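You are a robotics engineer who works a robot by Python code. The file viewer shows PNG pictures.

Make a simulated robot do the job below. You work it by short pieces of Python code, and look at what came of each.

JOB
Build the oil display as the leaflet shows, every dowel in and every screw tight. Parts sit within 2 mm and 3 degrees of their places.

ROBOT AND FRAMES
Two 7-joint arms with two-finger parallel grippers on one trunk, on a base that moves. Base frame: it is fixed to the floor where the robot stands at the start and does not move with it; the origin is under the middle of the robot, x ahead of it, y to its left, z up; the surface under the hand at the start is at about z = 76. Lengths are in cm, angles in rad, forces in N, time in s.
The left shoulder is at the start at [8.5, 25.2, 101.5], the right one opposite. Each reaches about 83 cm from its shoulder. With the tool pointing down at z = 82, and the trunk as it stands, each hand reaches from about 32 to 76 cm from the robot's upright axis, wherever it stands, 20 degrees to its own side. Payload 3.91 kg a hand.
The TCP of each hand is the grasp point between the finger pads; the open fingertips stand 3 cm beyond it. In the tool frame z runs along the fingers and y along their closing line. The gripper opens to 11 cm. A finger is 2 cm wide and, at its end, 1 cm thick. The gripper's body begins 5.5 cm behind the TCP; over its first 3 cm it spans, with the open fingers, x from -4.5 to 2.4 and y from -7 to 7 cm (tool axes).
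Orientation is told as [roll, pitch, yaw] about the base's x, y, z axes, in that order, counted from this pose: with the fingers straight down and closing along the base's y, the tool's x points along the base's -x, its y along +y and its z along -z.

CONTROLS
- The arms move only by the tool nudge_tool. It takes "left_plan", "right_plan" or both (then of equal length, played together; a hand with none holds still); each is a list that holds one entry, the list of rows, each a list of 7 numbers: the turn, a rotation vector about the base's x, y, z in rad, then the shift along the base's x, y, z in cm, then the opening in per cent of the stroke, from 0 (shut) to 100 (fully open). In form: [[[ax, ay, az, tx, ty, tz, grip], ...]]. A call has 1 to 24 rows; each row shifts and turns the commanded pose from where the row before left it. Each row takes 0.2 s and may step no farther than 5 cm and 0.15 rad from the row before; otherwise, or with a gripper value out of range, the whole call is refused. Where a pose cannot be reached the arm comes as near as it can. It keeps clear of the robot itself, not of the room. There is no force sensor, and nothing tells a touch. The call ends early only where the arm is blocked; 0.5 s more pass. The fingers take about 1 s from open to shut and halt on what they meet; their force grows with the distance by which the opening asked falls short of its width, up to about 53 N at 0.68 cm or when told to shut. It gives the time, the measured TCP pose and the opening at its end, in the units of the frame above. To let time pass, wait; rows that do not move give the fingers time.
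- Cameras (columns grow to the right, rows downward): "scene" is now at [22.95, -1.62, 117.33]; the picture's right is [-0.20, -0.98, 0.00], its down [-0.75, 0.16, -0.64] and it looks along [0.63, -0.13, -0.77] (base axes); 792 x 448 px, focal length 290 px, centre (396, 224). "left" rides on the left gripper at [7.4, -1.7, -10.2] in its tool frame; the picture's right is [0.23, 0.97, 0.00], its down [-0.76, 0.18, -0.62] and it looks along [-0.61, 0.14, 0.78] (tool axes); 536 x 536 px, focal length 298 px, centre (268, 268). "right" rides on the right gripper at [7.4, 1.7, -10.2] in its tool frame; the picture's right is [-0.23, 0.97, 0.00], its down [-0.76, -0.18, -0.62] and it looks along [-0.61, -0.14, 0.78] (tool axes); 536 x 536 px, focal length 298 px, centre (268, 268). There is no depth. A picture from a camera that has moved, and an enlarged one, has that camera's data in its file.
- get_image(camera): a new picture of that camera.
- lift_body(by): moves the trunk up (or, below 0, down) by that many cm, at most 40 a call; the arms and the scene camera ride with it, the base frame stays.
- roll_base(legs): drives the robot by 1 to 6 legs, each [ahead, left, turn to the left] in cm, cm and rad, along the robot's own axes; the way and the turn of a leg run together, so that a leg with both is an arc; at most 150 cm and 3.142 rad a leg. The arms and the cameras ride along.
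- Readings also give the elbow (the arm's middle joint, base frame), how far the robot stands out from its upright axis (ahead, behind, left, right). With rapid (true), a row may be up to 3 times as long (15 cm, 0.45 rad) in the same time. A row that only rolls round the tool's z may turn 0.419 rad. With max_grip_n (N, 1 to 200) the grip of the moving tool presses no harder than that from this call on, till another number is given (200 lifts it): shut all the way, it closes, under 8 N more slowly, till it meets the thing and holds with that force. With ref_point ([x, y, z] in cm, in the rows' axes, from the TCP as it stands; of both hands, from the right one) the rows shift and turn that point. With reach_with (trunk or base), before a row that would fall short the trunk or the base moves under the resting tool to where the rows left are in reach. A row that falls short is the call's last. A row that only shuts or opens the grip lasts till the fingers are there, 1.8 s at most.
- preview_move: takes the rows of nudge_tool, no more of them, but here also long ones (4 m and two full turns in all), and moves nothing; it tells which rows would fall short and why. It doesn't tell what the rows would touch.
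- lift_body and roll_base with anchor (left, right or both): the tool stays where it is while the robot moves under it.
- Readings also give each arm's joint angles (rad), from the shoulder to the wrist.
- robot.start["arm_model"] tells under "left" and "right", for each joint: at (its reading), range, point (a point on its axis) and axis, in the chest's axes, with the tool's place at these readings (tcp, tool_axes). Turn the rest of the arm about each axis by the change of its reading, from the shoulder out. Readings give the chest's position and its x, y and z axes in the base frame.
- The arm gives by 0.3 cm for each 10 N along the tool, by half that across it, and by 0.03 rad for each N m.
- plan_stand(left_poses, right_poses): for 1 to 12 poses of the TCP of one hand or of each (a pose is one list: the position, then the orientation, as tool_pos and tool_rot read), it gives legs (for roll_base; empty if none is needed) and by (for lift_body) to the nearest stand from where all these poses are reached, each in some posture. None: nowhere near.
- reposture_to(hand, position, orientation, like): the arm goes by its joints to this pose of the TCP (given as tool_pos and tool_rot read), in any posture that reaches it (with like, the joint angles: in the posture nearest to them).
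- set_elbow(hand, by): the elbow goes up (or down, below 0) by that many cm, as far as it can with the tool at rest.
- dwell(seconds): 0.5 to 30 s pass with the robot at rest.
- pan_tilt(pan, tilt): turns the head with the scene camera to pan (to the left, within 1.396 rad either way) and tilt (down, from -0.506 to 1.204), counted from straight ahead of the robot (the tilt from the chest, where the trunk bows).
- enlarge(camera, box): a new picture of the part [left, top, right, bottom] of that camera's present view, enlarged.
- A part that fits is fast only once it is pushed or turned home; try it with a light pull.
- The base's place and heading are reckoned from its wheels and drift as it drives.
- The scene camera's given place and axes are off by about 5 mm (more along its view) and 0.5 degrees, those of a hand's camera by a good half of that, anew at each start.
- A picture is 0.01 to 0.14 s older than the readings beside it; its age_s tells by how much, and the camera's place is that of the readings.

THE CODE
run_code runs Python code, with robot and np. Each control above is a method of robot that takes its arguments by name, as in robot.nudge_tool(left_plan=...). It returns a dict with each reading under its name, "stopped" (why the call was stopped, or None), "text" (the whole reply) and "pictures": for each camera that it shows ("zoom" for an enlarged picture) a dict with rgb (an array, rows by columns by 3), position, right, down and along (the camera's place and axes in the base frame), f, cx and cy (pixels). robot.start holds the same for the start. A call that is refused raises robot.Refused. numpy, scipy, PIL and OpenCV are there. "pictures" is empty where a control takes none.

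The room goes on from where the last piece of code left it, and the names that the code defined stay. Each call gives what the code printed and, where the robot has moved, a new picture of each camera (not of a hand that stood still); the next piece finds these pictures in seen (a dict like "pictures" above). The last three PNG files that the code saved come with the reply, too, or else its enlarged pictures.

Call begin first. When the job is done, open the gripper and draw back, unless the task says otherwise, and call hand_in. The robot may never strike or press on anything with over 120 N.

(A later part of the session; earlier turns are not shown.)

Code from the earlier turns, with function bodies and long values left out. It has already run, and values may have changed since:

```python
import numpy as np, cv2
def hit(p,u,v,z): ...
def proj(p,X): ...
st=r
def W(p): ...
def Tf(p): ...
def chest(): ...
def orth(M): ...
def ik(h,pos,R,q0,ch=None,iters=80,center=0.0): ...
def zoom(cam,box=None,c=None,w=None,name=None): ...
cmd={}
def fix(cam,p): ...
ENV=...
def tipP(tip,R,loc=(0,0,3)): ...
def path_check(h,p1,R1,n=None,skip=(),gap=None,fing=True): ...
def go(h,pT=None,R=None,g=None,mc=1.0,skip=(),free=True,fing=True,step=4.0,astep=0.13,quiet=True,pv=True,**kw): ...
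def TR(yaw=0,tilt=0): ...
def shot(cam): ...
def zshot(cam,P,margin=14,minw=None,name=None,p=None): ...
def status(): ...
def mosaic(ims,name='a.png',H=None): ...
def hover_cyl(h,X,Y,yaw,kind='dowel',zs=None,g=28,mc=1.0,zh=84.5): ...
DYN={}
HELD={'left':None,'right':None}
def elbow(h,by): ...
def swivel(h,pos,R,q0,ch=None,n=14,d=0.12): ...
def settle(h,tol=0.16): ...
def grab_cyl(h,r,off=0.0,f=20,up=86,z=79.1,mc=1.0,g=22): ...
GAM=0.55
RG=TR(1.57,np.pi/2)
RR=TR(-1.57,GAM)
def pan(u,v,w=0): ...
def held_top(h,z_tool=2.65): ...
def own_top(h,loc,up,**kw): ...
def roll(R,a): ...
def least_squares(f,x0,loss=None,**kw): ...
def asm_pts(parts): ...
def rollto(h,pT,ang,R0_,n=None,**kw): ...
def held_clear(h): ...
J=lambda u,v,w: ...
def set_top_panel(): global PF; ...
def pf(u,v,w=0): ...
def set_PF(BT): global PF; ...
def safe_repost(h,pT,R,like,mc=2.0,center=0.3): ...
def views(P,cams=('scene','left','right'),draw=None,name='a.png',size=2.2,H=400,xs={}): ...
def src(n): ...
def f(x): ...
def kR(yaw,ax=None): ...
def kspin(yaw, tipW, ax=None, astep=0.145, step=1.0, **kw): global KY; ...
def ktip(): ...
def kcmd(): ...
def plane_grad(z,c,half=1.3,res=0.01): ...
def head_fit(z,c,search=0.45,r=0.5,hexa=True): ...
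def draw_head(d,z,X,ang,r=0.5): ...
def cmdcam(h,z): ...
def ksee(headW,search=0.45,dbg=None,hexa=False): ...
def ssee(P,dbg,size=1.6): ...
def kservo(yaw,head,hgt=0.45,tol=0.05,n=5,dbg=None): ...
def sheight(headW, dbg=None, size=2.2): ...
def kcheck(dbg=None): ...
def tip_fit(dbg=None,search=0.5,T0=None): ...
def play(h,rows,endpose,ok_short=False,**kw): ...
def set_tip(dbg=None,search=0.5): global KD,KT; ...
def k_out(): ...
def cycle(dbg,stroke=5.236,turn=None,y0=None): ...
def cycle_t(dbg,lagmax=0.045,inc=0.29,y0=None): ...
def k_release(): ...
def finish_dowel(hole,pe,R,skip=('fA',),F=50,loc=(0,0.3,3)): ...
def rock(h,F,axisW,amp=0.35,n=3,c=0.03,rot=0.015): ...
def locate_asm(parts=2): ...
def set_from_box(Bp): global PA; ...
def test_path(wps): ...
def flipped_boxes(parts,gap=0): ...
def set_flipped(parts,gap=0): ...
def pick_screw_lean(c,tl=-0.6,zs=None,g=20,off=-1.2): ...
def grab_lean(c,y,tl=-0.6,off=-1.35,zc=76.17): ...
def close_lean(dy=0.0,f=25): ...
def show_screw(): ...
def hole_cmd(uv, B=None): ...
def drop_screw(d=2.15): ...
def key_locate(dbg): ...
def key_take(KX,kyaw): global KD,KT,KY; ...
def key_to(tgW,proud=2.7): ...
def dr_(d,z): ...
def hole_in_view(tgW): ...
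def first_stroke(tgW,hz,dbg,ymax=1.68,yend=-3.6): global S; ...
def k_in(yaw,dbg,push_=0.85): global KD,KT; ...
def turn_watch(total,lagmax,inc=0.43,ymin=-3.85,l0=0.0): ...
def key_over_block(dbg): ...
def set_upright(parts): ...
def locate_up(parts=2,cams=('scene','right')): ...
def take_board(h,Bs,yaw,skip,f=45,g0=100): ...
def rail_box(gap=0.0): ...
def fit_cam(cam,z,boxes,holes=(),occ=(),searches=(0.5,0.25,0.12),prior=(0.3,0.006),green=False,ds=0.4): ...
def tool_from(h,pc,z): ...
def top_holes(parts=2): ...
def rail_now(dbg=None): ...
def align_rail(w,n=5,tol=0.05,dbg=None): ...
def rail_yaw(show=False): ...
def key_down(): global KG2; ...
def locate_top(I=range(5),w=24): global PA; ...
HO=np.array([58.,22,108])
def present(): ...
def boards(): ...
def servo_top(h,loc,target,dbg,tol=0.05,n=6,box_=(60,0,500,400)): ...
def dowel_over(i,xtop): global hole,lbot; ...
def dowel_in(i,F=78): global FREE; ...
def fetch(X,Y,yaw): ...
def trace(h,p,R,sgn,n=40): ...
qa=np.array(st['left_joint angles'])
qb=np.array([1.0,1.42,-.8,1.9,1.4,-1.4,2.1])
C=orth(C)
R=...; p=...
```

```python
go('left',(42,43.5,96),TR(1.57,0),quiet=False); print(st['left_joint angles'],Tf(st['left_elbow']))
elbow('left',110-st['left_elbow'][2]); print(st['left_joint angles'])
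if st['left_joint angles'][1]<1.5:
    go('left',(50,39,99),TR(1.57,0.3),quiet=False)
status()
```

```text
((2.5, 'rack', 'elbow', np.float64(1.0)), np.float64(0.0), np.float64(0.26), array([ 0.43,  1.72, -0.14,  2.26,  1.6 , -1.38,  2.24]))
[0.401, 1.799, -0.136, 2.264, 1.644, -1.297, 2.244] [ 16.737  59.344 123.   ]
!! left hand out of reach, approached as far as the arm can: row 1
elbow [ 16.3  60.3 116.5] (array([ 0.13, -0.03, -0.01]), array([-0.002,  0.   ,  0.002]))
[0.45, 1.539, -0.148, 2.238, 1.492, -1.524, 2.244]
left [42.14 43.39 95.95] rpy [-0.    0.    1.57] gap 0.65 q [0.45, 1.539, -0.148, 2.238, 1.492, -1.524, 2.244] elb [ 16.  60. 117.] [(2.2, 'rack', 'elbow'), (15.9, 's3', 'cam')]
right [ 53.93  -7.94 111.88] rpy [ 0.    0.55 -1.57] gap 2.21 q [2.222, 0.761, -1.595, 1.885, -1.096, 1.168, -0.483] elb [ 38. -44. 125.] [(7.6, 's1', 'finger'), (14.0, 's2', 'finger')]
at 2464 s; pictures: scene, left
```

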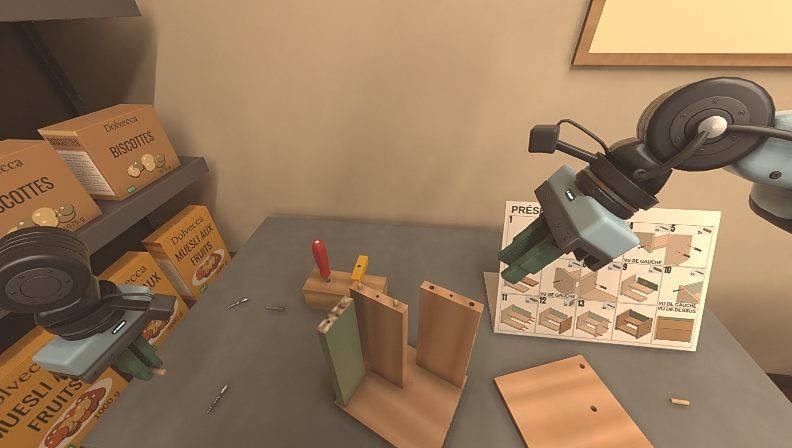

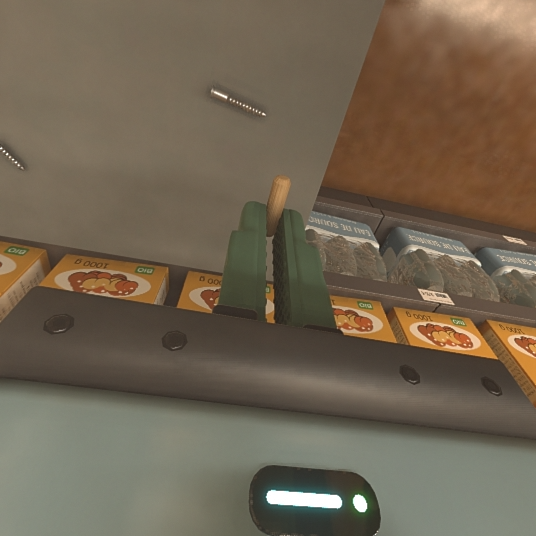

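```python
for pT_ in ((43,42,92),(45,41,88),(49,40,88)):
    w=path_check('left',W(pT_),TR(1.57,0),gap=0.7); print('plan',w)
    if w[3][1]>1.57: print('would cross back'); break
    go('left',pT_,TR(1.57,0),step=2); print(st['left_joint angles'])
if st['left_joint angles'][1]<1.45 and st['left_joint angles'][2]<0:
    present()
status(); print(st['chest position'])
```

```text
plan ((2.9, 'rack', 'elbow', np.float64(0.5)), np.float64(0.0), np.float64(0.3), array([ 0.52,  1.3 , -0.22,  2.21,  1.31, -1.66,  2.25]))
[0.557, 1.368, -0.237, 2.231, 1.358, -1.625, 2.267]
plan ((4.0, 'rack', 'elbow', np.float64(0.5)), np.float64(0.0), np.float64(0.34), array([ 0.63,  1.21, -0.35,  2.15,  1.21, -1.67,  2.23]))
[0.644, 1.222, -0.34, 2.157, 1.23, -1.674, 2.241]
plan ((5.9, 'rack', 'elbow', np.float64(0.5)), np.float64(0.0), np.float64(0.22), array([ 0.82,  1.07, -0.43,  2.03,  1.16, -1.78,  2.2 ]))
[0.822, 1.072, -0.431, 2.037, 1.164, -1.785, 2.199]
((7.3, 's2', 'finger', np.float64(1.0)), np.float64(0.0), np.float64(0.57), array([ 0.95,  0.71, -0.23,  1.62,  2.29, -1.37,  1.98]))
left [ 58.02  24.87 105.45] rpy [-1.74  1.56 -0.17] gap 0.65 q [0.949, 0.709, -0.22, 1.625, 2.283, -1.365, 1.983] elb [29. 48. 95.] [(7.5, 's2', 'finger'), (7.9, 's3', 'finger')]
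right [ 53.98  -8.02 111.98] rpy [ 0.    0.55 -1.57] gap 2.21 q [2.285, 0.763, -1.56, 1.887, -1.073, 1.204, -0.461] elb [ 39. -44. 123.] [(7.7, 's1', 'finger'), (14.1, 's2', 'finger')]
[11.9, -1.61, 116.82]
at 2471 s; pictures: scene, left
```

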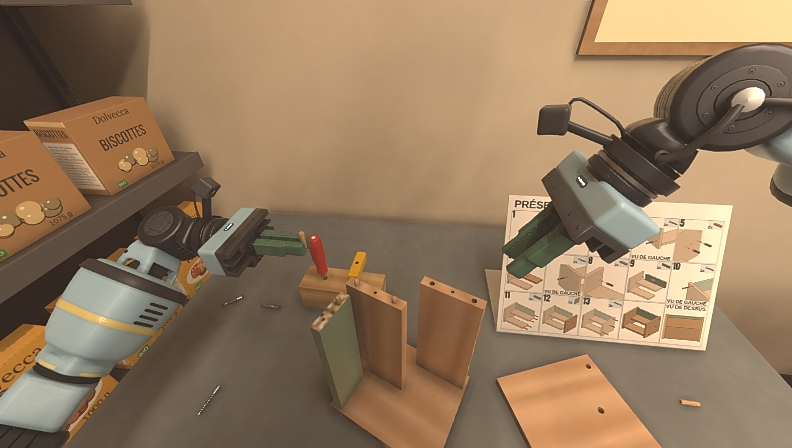

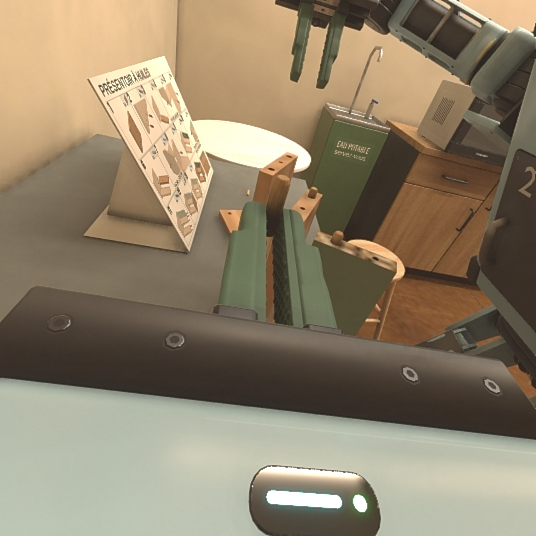

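```python
ok=dowel_over(1,2.6); print(ok); assert ok
d=dowel_in(1); mosaic([d],'b.png',400)
```

```text
top shift [-0.03  0.05  0.  ]
ltop [ 0.07 -0.01  1.91] gap 0.65
 servo [ 0.239 -0.317 -0.184] (406, 0, 0.012)
 servo [-0.039  0.09  -0.215] (405, 0, 0.012)
 servo [-0.028 -0.019  0.098] (402, 0, 0.012)
True
push (N,d,dx,dy) [(-1, 0.03, -0.01, -0.03), (-1, 0.39, 0.18, 0.04), (-1, 0.74, 0.01, 0.09), (0, 1.03, -0.04, 0.13), (6, 1.23, 0.02, -0.04), (10, 1.47, -0.01, 0.05), (15, 1.69, 0.14, 0.01), (19, 1.75, -0.02, -0.11), (19, 1.85, 0.06, -0.02)]
push (N,d,dx,dy) [(0, 0.03, 0.01, -0.02), (10, 0.14, -0.13, 0.05), (21, 0.27, 0.0, 0.03), (28, 0.51, -0.11, 0.02), (33, 0.8, -0.02, -0.1), (42, 0.98, -0.1, -0.07), (54, 1.08, -0.02, -0.03), (51, 1.61, -0.11, 0.35), (62, 1.73, -0.11, -0.01), (81, 1.62, 0.02, 0.12)]
at 2506 s; pictures: scene, right, left, a.png, b.png
```

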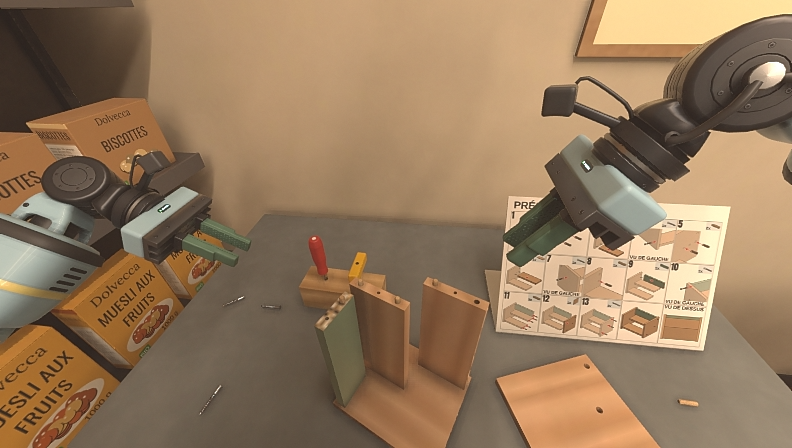

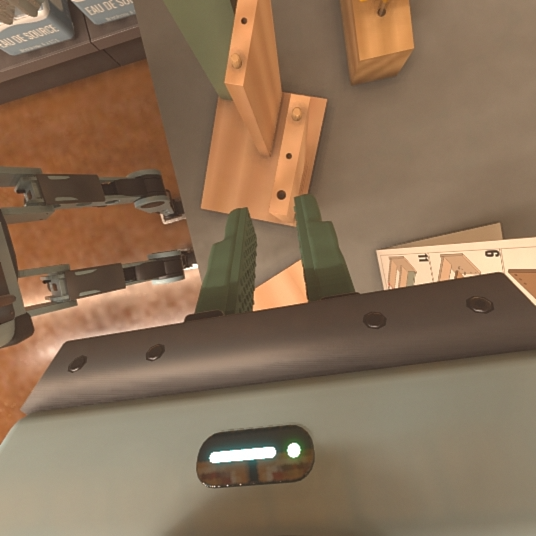

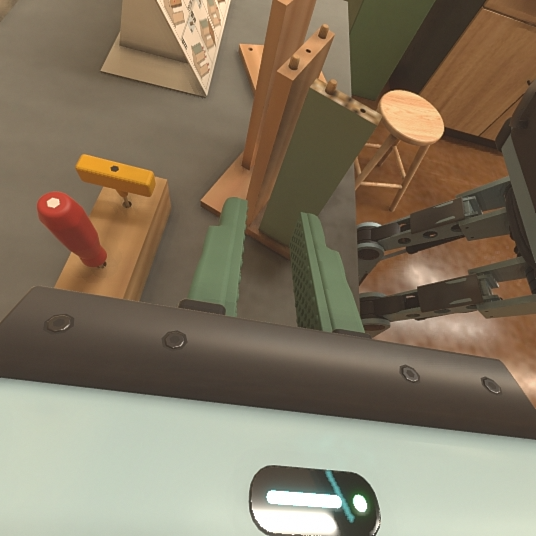

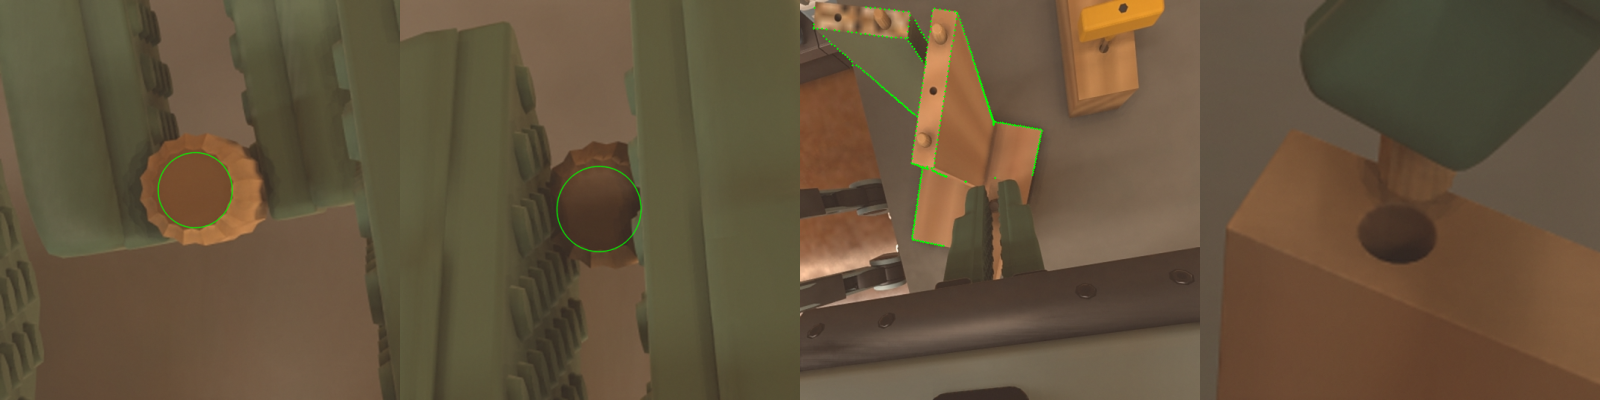

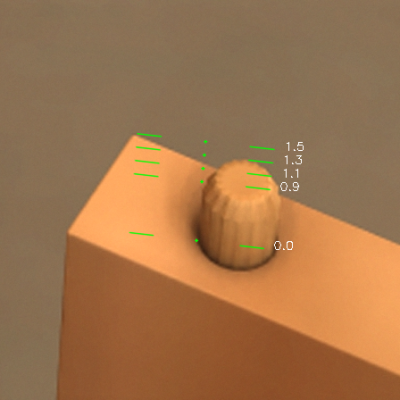

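```python
status()
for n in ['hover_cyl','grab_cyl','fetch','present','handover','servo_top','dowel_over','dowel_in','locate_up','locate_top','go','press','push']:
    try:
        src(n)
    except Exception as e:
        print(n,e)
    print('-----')
```

```text
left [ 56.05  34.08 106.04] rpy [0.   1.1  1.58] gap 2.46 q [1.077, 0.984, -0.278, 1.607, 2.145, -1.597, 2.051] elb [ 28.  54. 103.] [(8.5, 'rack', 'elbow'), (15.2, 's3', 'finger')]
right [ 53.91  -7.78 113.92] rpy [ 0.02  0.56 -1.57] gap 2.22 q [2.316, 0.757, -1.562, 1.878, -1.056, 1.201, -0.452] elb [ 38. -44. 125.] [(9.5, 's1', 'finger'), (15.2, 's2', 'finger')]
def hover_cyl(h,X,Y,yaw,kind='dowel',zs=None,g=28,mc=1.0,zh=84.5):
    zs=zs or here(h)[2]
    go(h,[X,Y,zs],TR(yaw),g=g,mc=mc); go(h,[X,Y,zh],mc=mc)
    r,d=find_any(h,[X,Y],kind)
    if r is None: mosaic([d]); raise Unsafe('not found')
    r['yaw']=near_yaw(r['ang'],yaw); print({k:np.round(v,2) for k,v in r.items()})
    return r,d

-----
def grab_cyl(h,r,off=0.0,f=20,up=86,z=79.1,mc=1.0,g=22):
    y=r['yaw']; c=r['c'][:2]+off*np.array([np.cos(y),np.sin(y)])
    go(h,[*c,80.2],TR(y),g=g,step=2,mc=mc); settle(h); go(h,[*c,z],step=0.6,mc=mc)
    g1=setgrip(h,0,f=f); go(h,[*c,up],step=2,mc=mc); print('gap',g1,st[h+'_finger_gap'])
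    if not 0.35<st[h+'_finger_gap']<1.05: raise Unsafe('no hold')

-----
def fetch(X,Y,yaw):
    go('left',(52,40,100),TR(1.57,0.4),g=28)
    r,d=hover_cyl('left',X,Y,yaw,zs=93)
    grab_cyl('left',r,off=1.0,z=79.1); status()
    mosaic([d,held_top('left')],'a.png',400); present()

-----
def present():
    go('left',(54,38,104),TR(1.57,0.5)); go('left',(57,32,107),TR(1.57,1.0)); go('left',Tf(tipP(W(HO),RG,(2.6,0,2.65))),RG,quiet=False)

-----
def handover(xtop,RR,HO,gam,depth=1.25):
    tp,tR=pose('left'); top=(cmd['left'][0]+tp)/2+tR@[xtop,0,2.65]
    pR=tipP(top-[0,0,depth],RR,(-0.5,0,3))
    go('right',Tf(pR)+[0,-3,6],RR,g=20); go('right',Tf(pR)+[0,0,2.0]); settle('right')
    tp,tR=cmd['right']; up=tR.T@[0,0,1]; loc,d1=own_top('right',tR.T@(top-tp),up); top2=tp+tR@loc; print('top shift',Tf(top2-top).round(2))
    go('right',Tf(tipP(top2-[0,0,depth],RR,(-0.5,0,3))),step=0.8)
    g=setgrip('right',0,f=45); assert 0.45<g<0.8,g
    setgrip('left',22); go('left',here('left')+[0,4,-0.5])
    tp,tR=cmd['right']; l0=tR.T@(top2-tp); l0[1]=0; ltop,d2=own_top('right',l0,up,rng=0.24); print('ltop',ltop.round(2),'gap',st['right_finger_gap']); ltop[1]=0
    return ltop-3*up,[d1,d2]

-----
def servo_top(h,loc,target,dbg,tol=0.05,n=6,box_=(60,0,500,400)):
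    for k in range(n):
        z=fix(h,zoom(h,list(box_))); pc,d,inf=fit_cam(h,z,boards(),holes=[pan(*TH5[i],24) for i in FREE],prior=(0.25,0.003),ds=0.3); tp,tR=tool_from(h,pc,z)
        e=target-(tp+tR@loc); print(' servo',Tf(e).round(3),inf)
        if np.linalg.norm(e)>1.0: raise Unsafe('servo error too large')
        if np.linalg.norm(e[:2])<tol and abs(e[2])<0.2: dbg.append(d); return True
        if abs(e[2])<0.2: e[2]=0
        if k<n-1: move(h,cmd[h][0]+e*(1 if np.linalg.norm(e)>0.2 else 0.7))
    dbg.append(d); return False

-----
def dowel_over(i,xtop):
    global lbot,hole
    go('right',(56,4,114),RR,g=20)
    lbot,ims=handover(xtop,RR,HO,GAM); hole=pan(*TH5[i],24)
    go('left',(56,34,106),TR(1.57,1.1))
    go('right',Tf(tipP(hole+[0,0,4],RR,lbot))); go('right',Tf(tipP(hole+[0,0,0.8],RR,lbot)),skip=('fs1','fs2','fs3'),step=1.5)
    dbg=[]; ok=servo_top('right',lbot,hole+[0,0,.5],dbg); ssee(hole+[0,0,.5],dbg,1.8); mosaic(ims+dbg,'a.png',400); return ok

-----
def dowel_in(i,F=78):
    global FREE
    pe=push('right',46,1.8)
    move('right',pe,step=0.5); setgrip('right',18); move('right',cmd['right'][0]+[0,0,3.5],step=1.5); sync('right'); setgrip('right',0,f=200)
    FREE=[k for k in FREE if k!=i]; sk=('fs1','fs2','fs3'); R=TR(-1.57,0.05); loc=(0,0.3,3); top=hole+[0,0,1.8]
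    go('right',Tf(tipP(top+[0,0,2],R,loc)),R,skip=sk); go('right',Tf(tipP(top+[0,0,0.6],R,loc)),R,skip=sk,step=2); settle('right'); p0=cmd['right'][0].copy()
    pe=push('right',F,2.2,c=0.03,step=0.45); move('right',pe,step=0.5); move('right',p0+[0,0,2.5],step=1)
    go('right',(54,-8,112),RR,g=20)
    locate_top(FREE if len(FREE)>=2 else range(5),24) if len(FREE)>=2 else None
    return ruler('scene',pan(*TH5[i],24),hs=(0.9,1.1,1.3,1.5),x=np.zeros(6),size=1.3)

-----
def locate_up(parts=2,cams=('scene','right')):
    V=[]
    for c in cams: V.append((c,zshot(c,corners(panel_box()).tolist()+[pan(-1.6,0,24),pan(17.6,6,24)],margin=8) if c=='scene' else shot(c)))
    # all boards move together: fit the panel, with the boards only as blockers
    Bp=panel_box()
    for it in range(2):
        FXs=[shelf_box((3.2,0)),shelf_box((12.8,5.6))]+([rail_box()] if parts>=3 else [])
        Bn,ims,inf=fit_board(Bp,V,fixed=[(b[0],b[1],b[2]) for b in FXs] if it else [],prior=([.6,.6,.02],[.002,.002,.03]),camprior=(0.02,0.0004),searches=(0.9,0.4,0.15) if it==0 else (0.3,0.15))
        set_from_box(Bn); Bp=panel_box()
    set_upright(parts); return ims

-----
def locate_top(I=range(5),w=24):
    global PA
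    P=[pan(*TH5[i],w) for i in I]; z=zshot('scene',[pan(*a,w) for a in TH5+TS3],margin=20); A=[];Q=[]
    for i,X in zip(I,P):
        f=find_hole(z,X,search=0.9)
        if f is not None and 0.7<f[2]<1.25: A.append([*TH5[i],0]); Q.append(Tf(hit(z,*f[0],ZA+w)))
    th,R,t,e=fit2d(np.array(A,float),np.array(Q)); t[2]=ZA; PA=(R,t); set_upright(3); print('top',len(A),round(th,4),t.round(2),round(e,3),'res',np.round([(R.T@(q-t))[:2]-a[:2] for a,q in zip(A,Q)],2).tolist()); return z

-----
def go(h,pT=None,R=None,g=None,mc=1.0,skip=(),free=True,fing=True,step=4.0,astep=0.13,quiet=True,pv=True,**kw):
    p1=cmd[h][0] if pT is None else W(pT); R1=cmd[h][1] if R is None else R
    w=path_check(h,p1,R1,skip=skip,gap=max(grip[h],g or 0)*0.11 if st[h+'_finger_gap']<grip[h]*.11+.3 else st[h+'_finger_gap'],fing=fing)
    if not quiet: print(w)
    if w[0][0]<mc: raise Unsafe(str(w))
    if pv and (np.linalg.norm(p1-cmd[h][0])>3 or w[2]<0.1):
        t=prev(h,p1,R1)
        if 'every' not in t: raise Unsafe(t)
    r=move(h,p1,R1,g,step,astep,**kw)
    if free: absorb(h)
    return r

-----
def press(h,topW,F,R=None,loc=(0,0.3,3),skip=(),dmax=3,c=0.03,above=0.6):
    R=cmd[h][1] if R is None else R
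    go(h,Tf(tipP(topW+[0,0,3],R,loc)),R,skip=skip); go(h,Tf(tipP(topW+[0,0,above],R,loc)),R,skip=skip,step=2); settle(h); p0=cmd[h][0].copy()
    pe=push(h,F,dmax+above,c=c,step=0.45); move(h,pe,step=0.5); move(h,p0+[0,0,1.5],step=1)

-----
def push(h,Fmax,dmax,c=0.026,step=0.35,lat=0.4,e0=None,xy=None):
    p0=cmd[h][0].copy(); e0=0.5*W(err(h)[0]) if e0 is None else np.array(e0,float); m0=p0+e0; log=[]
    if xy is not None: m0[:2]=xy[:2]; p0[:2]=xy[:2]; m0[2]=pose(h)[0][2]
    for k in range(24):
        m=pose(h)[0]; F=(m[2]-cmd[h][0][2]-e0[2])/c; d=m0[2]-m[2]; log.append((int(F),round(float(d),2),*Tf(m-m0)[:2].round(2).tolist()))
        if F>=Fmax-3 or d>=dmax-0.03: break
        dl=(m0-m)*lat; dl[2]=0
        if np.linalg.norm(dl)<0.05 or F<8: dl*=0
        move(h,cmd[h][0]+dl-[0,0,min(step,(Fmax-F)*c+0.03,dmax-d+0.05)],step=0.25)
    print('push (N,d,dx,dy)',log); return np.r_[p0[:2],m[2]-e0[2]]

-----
at 2506 s; pictures: none, as the robot has not moved
```

```python
print(PA[1],np.arctan2(PA[0][1,0],PA[0][0,0]))
ims=locate_up(3,cams=('scene','left'))
print(PA[1],np.arctan2(PA[0][1,0],PA[0][0,0]))
mosaic(ims,'a.png',600)
s=shot('scene')
from PIL import Image
Image.fromarray(s['rgb']).resize((1584,896)).save('b.png')
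print(RR, RG, HO, GAM)
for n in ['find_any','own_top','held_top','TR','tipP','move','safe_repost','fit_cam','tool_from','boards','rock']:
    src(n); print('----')
```

```text
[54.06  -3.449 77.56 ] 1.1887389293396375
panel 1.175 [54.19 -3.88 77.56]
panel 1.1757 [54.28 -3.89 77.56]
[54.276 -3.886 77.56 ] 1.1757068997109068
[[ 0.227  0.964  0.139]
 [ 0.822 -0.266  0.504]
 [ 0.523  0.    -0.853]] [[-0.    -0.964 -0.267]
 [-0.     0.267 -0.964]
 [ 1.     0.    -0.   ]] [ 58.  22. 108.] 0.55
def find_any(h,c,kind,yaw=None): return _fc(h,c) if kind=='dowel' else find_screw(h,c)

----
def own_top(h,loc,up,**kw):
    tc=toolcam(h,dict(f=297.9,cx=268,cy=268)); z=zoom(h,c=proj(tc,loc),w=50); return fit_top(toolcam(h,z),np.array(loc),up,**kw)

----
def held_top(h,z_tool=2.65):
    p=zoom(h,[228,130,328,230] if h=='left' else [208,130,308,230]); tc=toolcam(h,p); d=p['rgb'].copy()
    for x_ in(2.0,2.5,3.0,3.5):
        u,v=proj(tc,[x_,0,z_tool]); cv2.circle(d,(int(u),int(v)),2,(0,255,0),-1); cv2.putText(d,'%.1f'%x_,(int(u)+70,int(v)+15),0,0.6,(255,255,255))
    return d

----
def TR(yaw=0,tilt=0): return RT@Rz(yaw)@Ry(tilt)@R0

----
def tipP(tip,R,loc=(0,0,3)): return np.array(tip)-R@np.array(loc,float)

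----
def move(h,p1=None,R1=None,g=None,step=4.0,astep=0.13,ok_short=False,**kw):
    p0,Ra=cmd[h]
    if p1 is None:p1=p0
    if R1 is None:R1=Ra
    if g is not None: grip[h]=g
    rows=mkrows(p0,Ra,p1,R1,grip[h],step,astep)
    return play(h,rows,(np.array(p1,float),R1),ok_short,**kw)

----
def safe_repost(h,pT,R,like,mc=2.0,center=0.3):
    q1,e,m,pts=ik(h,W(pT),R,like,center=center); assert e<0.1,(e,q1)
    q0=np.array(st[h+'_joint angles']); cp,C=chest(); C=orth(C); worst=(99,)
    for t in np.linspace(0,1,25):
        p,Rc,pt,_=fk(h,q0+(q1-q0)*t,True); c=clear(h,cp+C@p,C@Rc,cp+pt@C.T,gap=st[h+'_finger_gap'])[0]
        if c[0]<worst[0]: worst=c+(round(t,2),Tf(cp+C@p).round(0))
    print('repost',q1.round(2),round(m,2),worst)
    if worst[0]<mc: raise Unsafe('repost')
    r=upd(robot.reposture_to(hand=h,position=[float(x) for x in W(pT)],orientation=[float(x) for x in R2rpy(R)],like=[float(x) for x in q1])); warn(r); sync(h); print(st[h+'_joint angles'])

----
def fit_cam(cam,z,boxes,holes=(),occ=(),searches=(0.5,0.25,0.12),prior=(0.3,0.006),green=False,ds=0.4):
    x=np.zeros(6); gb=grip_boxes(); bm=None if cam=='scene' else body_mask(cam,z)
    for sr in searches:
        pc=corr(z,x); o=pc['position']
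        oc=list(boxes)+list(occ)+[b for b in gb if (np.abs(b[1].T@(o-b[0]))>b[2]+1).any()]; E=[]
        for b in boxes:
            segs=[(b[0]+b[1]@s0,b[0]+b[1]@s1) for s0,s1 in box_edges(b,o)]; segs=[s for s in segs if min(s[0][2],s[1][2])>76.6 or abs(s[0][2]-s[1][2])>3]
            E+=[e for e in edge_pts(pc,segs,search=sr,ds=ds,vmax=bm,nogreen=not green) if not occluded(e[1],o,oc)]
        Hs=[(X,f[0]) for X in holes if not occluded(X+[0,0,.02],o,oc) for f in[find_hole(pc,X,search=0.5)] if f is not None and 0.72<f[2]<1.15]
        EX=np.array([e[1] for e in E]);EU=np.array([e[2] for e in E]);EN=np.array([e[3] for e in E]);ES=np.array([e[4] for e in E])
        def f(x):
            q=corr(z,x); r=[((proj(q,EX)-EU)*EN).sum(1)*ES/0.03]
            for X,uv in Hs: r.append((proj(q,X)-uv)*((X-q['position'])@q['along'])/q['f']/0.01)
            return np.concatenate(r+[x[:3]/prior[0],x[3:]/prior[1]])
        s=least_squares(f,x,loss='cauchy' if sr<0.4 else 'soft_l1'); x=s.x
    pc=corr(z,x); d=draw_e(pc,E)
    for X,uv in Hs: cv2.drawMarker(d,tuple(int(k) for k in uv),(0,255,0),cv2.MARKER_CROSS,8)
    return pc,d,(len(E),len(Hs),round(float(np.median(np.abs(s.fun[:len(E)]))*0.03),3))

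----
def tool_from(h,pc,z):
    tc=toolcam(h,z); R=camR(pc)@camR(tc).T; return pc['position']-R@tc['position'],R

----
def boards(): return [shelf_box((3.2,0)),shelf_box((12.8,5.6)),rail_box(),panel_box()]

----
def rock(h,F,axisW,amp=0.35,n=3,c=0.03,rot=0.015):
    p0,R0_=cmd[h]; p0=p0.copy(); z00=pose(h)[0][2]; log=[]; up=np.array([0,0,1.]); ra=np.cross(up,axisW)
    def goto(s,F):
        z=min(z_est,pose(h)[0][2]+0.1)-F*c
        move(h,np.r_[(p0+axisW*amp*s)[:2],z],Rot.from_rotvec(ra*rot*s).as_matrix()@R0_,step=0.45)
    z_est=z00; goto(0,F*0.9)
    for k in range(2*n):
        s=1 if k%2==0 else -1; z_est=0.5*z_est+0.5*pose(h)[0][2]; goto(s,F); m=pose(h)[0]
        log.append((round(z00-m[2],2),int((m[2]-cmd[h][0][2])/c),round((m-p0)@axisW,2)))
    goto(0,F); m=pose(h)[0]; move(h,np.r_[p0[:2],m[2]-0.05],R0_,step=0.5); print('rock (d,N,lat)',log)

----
at 2506 s; pictures: a.png, b.png
```

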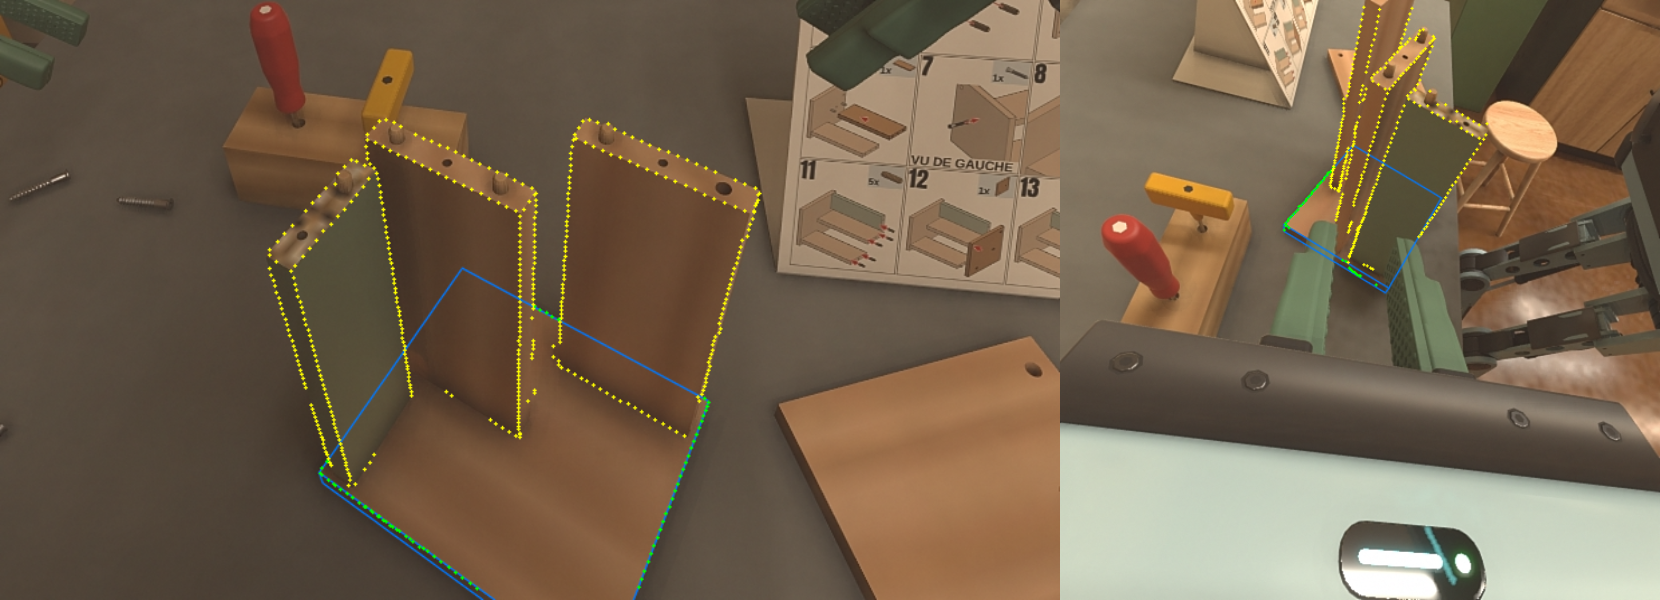

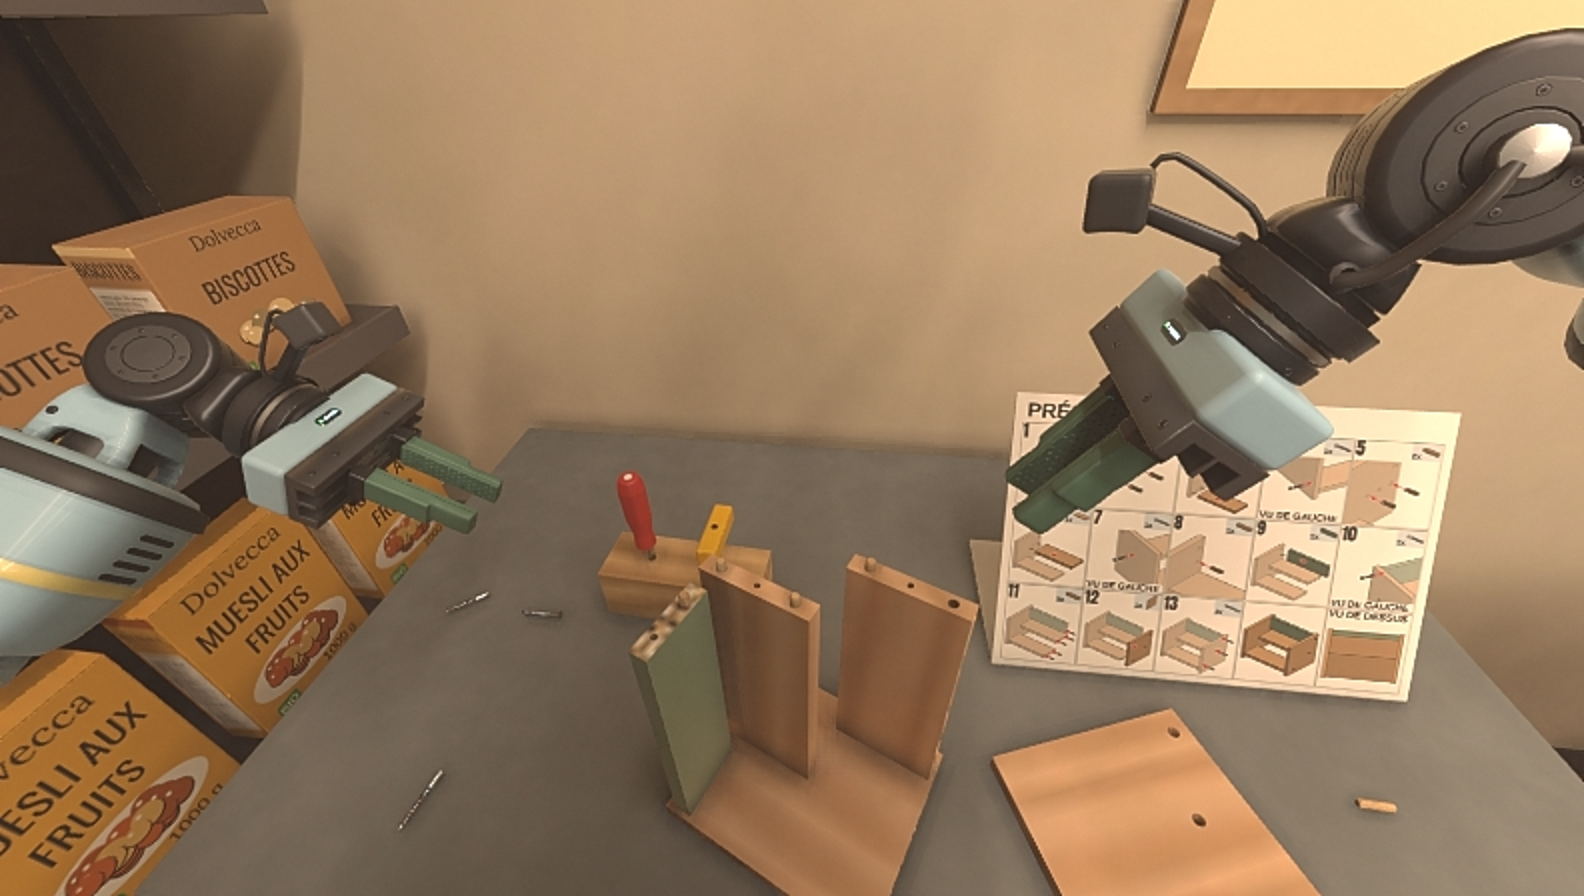

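```python
print(ENV.keys(),DYN.keys(),HELD)
z=zshot('scene',[W([54,-49,76.4]),W([60,-43,76.4])],margin=10)
print(Tf(hit(s,1376/2,805/2,76.4)))
for p,R in [((54,-30,108),TR(-1.57,0.3)),((56.5,-46,95),TR(-1.57,0)),((56.5,-46,79.1),TR(-1.57,0))]:
    print(p,ik('right',W(p),R,st['right_joint angles'])[:3])
go('right',(54,-30,108),TR(-1.57,0.3),g=28)
status()
r,d=hover_cyl('right',56.5,-46,-1.57,zs=95)
status(); mosaic([d,z['rgb']],'a.png',500)
```

```text
dict_keys(['table', 'wall', 'rack', 'leaf', 'foot', 'block', 'red', 'key', 'B', 'poster', 'gusset', 'gusset2']) dict_keys(['A', 's1', 's2', 's3']) {'left': None, 'right': None}
[ 56.889 -45.397  76.4  ]
(54, -30, 108) (array([ 2.297,  1.158, -1.657,  1.851, -1.171,  1.527, -0.861]), np.float64(2.784674319467534e-10), np.float64(0.4804846592219163))
(56.5, -46, 95) (array([ 2.139,  1.242, -1.832,  1.618, -1.529,  1.447, -1.206]), np.float64(2.3879152762147374e-09), np.float64(0.5602029847644265))
(56.5, -46, 79.1) (array([ 1.857,  1.118, -1.954,  1.453, -1.573,  1.063, -1.226]), np.float64(3.3244706222751043e-07), np.float64(0.6121186115396609))
left [ 56.04  34.16 106.07] rpy [0.   1.1  1.58] gap 2.46 q [1.093, 0.988, -0.272, 1.614, 2.149, -1.6, 2.063] elb [ 28.  54. 103.] [(8.5, 'rack', 'elbow'), (15.3, 'red', 'finger')]
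right [ 54.21 -29.84 109.33] rpy [ 0.01  0.31 -1.57] gap 3.1 q [2.346, 1.154, -1.651, 1.84, -1.141, 1.545, -0.859] elb [ 29. -53. 121.] [(21.1, 'gusset', 'finger'), (22.9, 's1', 'finger')]
{'c': array([ 56.91, -45.37,  76.4 ]), 'ang': np.float64(1.57), 'L': np.float64(3.16), 'w': np.float64(0.8), 'yaw': np.float64(-1.57)}
left [ 56.03  34.17 106.09] rpy [0.   1.1  1.58] gap 2.46 q [1.098, 0.99, -0.272, 1.616, 2.15, -1.6, 2.066] elb [ 28.  54. 102.] [(8.4, 'rack', 'elbow'), (15.3, 'red', 'finger')]
right [ 56.49 -46.    85.32] rpy [ 0.01  0.01 -1.56] gap 3.1 q [2.016, 1.204, -1.934, 1.571, -1.562, 1.206, -1.215] elb [ 28. -54. 115.] [(9.8, 'B', 'finger'), (9.8, 'gusset2', 'body')]
at 2510 s; pictures: scene, right, a.png
```

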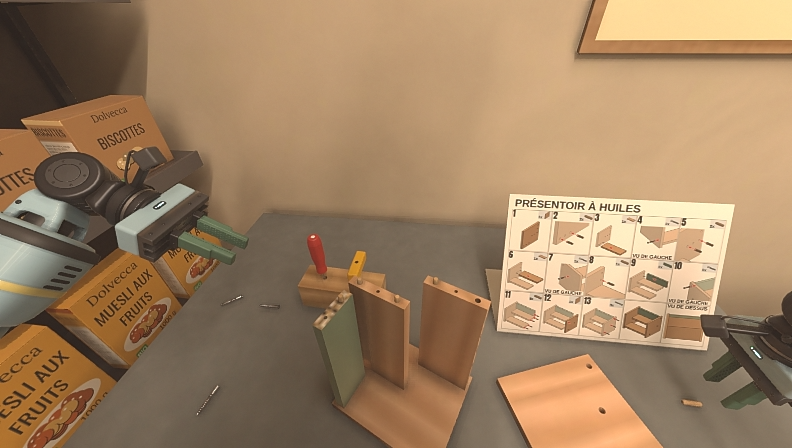

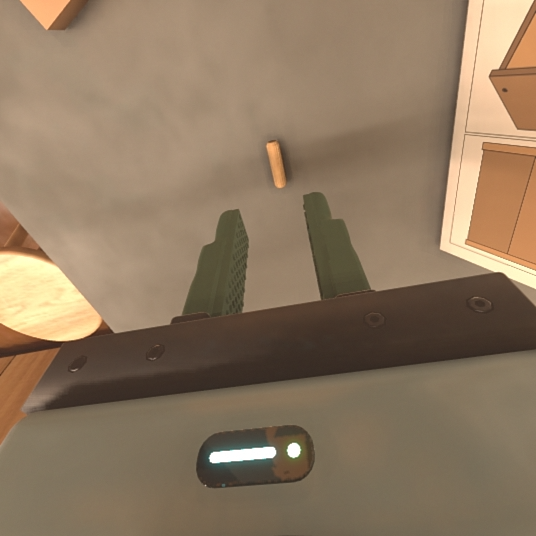

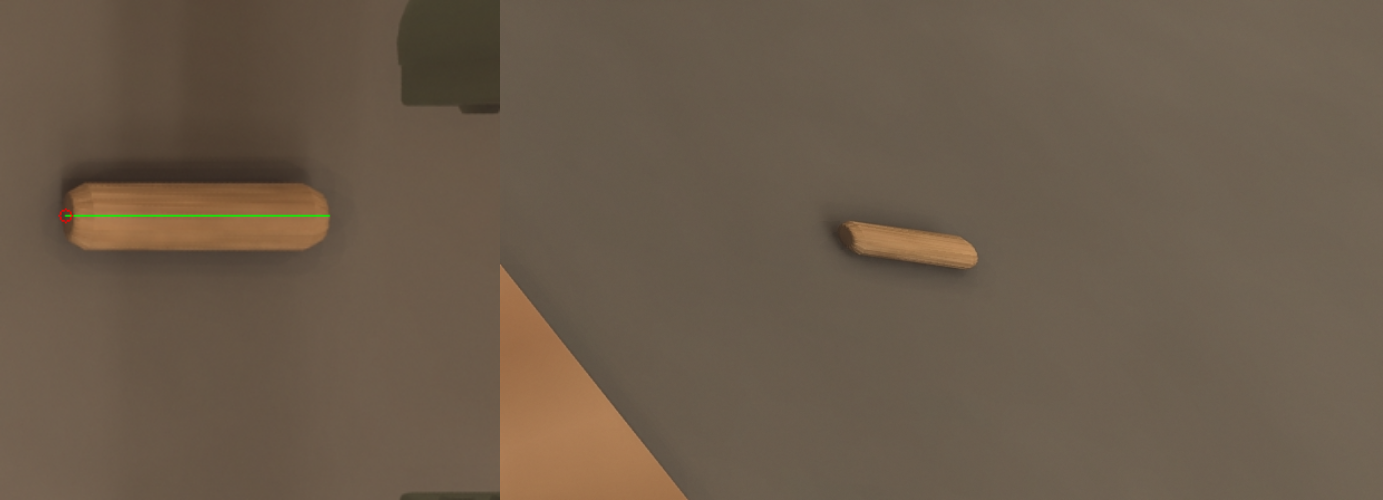

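```python
hole=pan(0,0,24); print(Tf(hole))
q=st['right_joint angles']
for p,R in [((56,-40,95),TR(-1.57,0.3)),((55,-28,104),TR(-1.57,0.9)),((54.3,-15,107),TR(-1.57,1.4)),((54.3,-6.5,104.5),TR(-1.57,1.57)),((54.3,-6.5,102.5),TR(-1.57,1.57))]:
    q,e,m,_=ik('right',W(p),R,q); print(p,q.round(2),round(e,3),round(m,2))
grab_cyl('right',r,off=-0.9,z=79.1,f=45); status()
mosaic([held_top('right')],'a.png',500)
```

```text
[ 54.276  -3.886 101.56 ]
(56, -40, 95) [ 2.14  1.26 -1.81  1.66 -1.26  1.35 -1.23] 0.0 0.66
(55, -28, 104) [ 2.1   1.27 -1.68  1.76 -0.7   1.19 -1.28] 0.0 0.76
(54.3, -15, 107) [ 1.87  1.15 -1.57  1.9  -0.24  0.81 -1.54] 0.0 0.61
(54.3, -6.5, 104.5) [ 1.68  0.95 -1.49  1.91 -0.08  0.62 -1.77] 0.0 0.61
(54.3, -6.5, 102.5) [ 1.63  0.94 -1.49  1.88 -0.08  0.63 -1.82] 0.0 0.63
settle [-0.06  0.1   0.24] -> [ 0.06 -0.21  0.04]
gap 0.6 0.6
left [ 56.03  34.17 106.08] rpy [0.   1.1  1.58] gap 2.46 q [1.082, 0.986, -0.276, 1.609, 2.145, -1.599, 2.054] elb [ 28.  54. 103.] [(8.5, 'rack', 'elbow'), (15.3, 'red', 'finger')]
right [ 56.99 -44.43  86.13] rpy [ 0.01  0.01 -1.57] gap 0.6 q [1.99, 1.176, -1.897, 1.578, -1.573, 1.229, -1.169] elb [ 29. -53. 115.] [(8.9, 'B', 'finger'), (9.3, 'gusset2', 'body')]
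at 2516 s; pictures: scene, right, a.png
```

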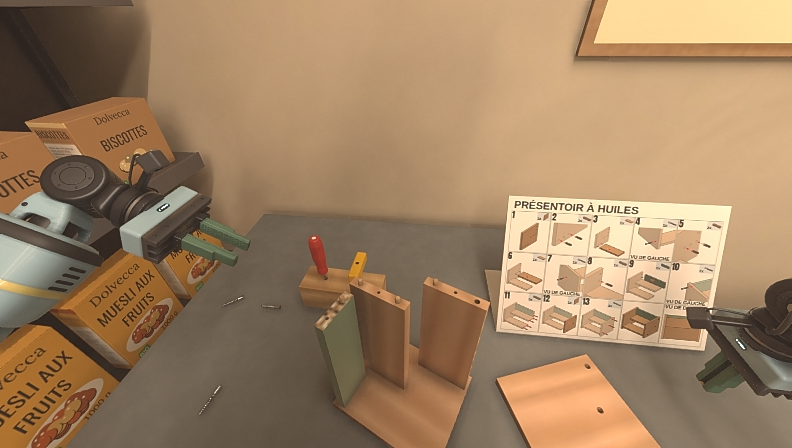

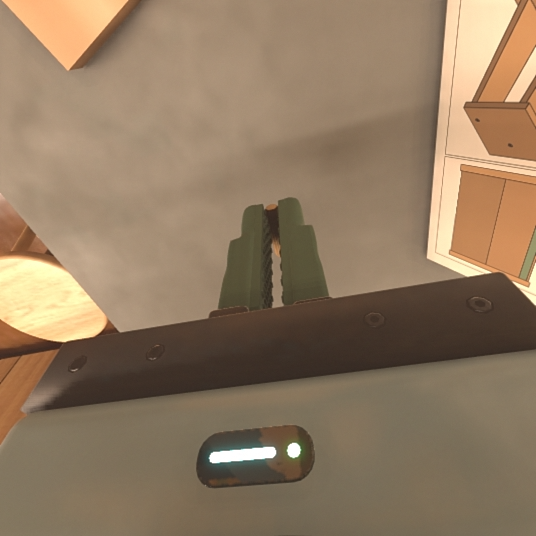

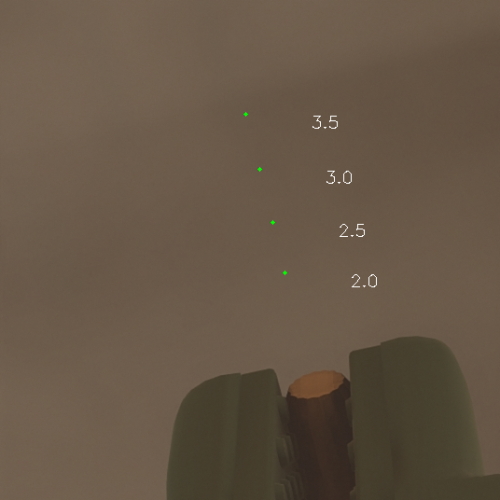

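```python
RL=TR(-1.57,np.pi/2)
go('right',(56,-41,96),TR(-1.57,0.2)); go('right',(55,-30,104),TR(-1.57,0.9)); go('right',(54.3,-18,108),RL)
ltop,d1=own_top('right',(0.6,0,2.68),np.array([1.,0,0])); print(ltop)
lbot=np.array([ltop[0]-3,0,ltop[2]])
go('right',Tf(tipP(hole+[0,0,3],RL,lbot)),quiet=False); go('right',Tf(tipP(hole+[0,0,0.9],RL,lbot)),skip=('fs1','fs2','fs3'),step=1.5); settle('right')
dbg=[d1]; ssee(hole+[0,0,.5],dbg,2.5); 
zl=zshot('left',[hole+[0,0,3],hole-[0,0,1],hole+[2,2,0],hole-[2,2,0]],margin=10)
mosaic(dbg+[zl['rgb']],'a.png',500); status(); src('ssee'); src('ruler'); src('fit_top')
```

```text
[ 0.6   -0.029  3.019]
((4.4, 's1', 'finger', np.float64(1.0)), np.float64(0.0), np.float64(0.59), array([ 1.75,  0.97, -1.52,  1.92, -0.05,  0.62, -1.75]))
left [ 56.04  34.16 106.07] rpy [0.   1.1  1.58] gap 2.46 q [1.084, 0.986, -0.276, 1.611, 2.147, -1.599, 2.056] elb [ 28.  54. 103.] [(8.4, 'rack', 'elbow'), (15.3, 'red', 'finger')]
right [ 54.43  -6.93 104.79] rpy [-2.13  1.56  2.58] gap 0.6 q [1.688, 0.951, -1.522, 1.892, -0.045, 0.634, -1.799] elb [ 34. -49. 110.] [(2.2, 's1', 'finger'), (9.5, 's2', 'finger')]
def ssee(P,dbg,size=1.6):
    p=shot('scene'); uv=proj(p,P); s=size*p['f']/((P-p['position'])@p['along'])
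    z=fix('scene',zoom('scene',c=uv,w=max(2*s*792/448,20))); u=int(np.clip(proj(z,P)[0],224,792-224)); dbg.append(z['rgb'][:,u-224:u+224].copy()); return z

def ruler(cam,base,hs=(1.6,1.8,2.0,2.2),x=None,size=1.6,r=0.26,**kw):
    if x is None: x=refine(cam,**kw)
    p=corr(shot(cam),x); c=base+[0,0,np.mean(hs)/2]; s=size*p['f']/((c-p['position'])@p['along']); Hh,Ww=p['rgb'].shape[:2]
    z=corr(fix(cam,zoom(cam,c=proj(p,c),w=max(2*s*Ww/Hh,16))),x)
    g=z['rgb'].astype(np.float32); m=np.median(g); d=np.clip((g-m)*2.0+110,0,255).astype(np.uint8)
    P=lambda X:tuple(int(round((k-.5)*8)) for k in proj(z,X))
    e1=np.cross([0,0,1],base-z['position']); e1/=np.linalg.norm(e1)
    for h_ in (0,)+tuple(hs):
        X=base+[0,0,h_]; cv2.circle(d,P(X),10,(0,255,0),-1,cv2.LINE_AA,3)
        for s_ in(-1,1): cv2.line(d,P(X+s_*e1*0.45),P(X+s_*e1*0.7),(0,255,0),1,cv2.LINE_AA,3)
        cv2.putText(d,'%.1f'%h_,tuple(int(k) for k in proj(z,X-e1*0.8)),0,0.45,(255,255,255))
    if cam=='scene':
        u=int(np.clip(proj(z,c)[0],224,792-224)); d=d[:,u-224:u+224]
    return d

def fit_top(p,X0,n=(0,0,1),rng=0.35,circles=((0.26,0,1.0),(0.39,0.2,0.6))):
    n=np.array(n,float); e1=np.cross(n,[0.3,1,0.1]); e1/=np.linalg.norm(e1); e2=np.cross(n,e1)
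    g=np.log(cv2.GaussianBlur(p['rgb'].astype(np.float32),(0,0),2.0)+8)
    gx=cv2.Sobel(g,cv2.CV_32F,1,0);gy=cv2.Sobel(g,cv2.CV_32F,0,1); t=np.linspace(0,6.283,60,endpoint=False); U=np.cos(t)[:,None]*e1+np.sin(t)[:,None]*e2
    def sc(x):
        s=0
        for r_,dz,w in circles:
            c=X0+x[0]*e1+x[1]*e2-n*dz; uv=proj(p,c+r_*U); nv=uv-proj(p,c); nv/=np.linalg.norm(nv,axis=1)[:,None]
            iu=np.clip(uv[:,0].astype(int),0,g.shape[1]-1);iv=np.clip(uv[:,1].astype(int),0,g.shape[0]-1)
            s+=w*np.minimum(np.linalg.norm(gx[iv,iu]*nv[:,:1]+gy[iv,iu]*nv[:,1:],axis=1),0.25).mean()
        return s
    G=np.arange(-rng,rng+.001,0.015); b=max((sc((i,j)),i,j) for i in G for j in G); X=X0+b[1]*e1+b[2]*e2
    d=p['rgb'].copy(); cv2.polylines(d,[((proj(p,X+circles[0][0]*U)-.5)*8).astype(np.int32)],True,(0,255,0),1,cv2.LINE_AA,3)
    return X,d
at 2522 s; pictures: scene, right, a.png
```

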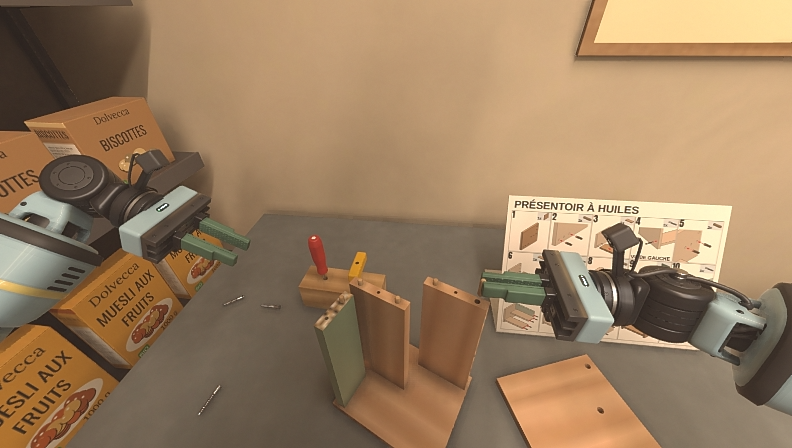

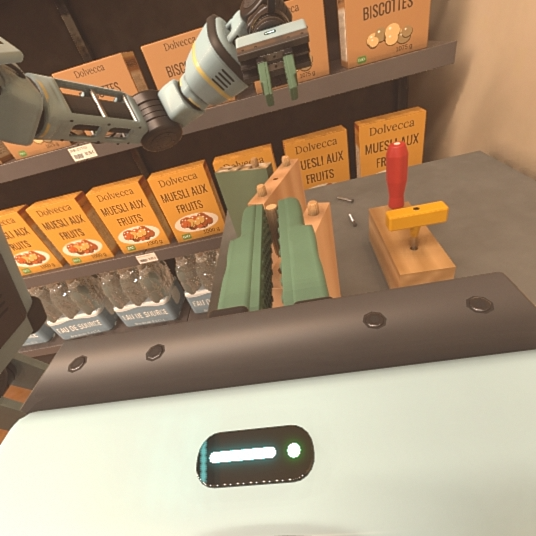

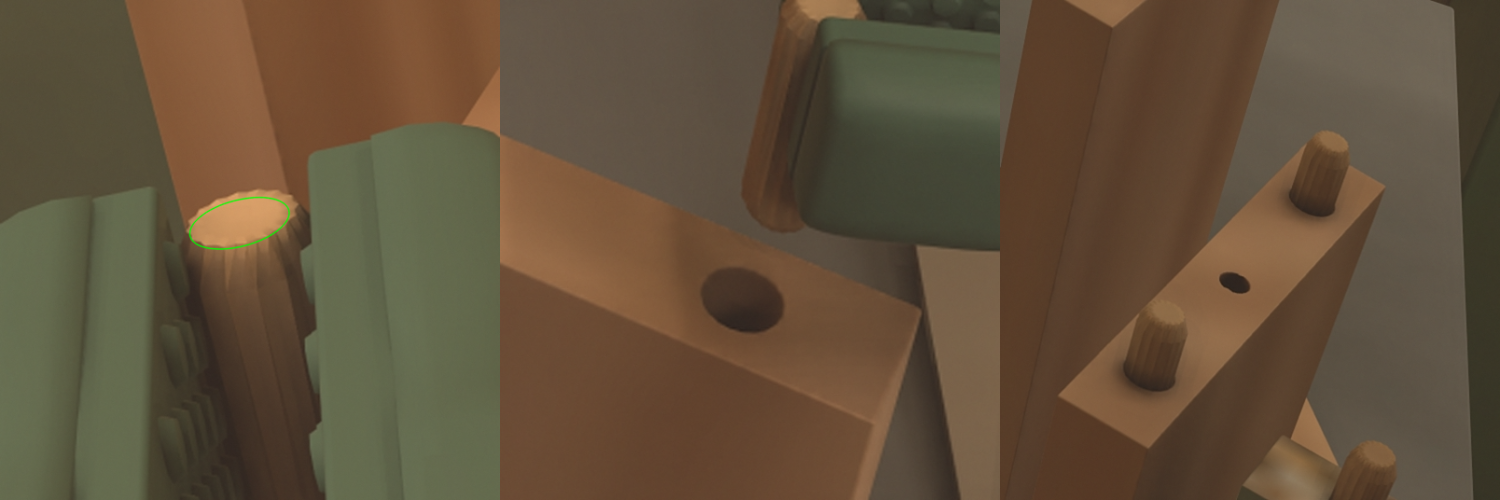

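```python
go('left',(57,32,108),TR(1.57,1.3)); go('left',(58,20,107),TR(1.45,1.45),quiet=False); status()
def two_views(P,size=2.2):
    out=[]
    for c in('scene','left'):
        p=shot(c); uv=proj(p,P); s_=size*p['f']/((P-p['position'])@p['along']); Hh,Ww=p['rgb'].shape[:2]
        out.append(fix(c,zoom(c,c=uv,w=max(2*s_*Ww/Hh,20))))
    return out
Z=two_views(hole+[0,0,1.6],2.8)
Image.fromarray(Z[0]['rgb']).save('a.png'); Image.fromarray(Z[1]['rgb']).save('b.png')
for z in Z: print(proj(z,hole),proj(z,hole+[0,0,.9]),proj(z,hole+[0,0,3.9]),Tf(z['position']))
```

```text
((4.9, 's2', 'finger', np.float64(1.0)), np.float64(0.0), np.float64(0.59), array([ 1.11,  0.66, -0.36,  1.62,  2.2 , -1.42,  2.07]))
left [ 58.1   20.17 107.08] rpy [0.03 1.45 1.48] gap 2.46 q [1.119, 0.66, -0.361, 1.614, 2.203, -1.424, 2.08] elb [33. 47. 97.] [(5.0, 's2', 'finger'), (5.2, 's3', 'finger')]
right [ 54.41  -6.89 104.83] rpy [-1.92  1.57  2.79] gap 0.6 q [1.689, 0.951, -1.522, 1.892, -0.045, 0.634, -1.798] elb [ 34. -49. 110.] [(2.3, 's1', 'finger'), (9.5, 's2', 'finger')]
[375.906 307.583] [386.919 262.131] [425.877 101.356] [ 26.885   3.211 134.606]
[234.836 410.24 ] [255.433 329.107] [330.038  35.229] [ 61.123  29.018 115.751]
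at 2524 s; pictures: scene, right, left, a.png, b.png
```

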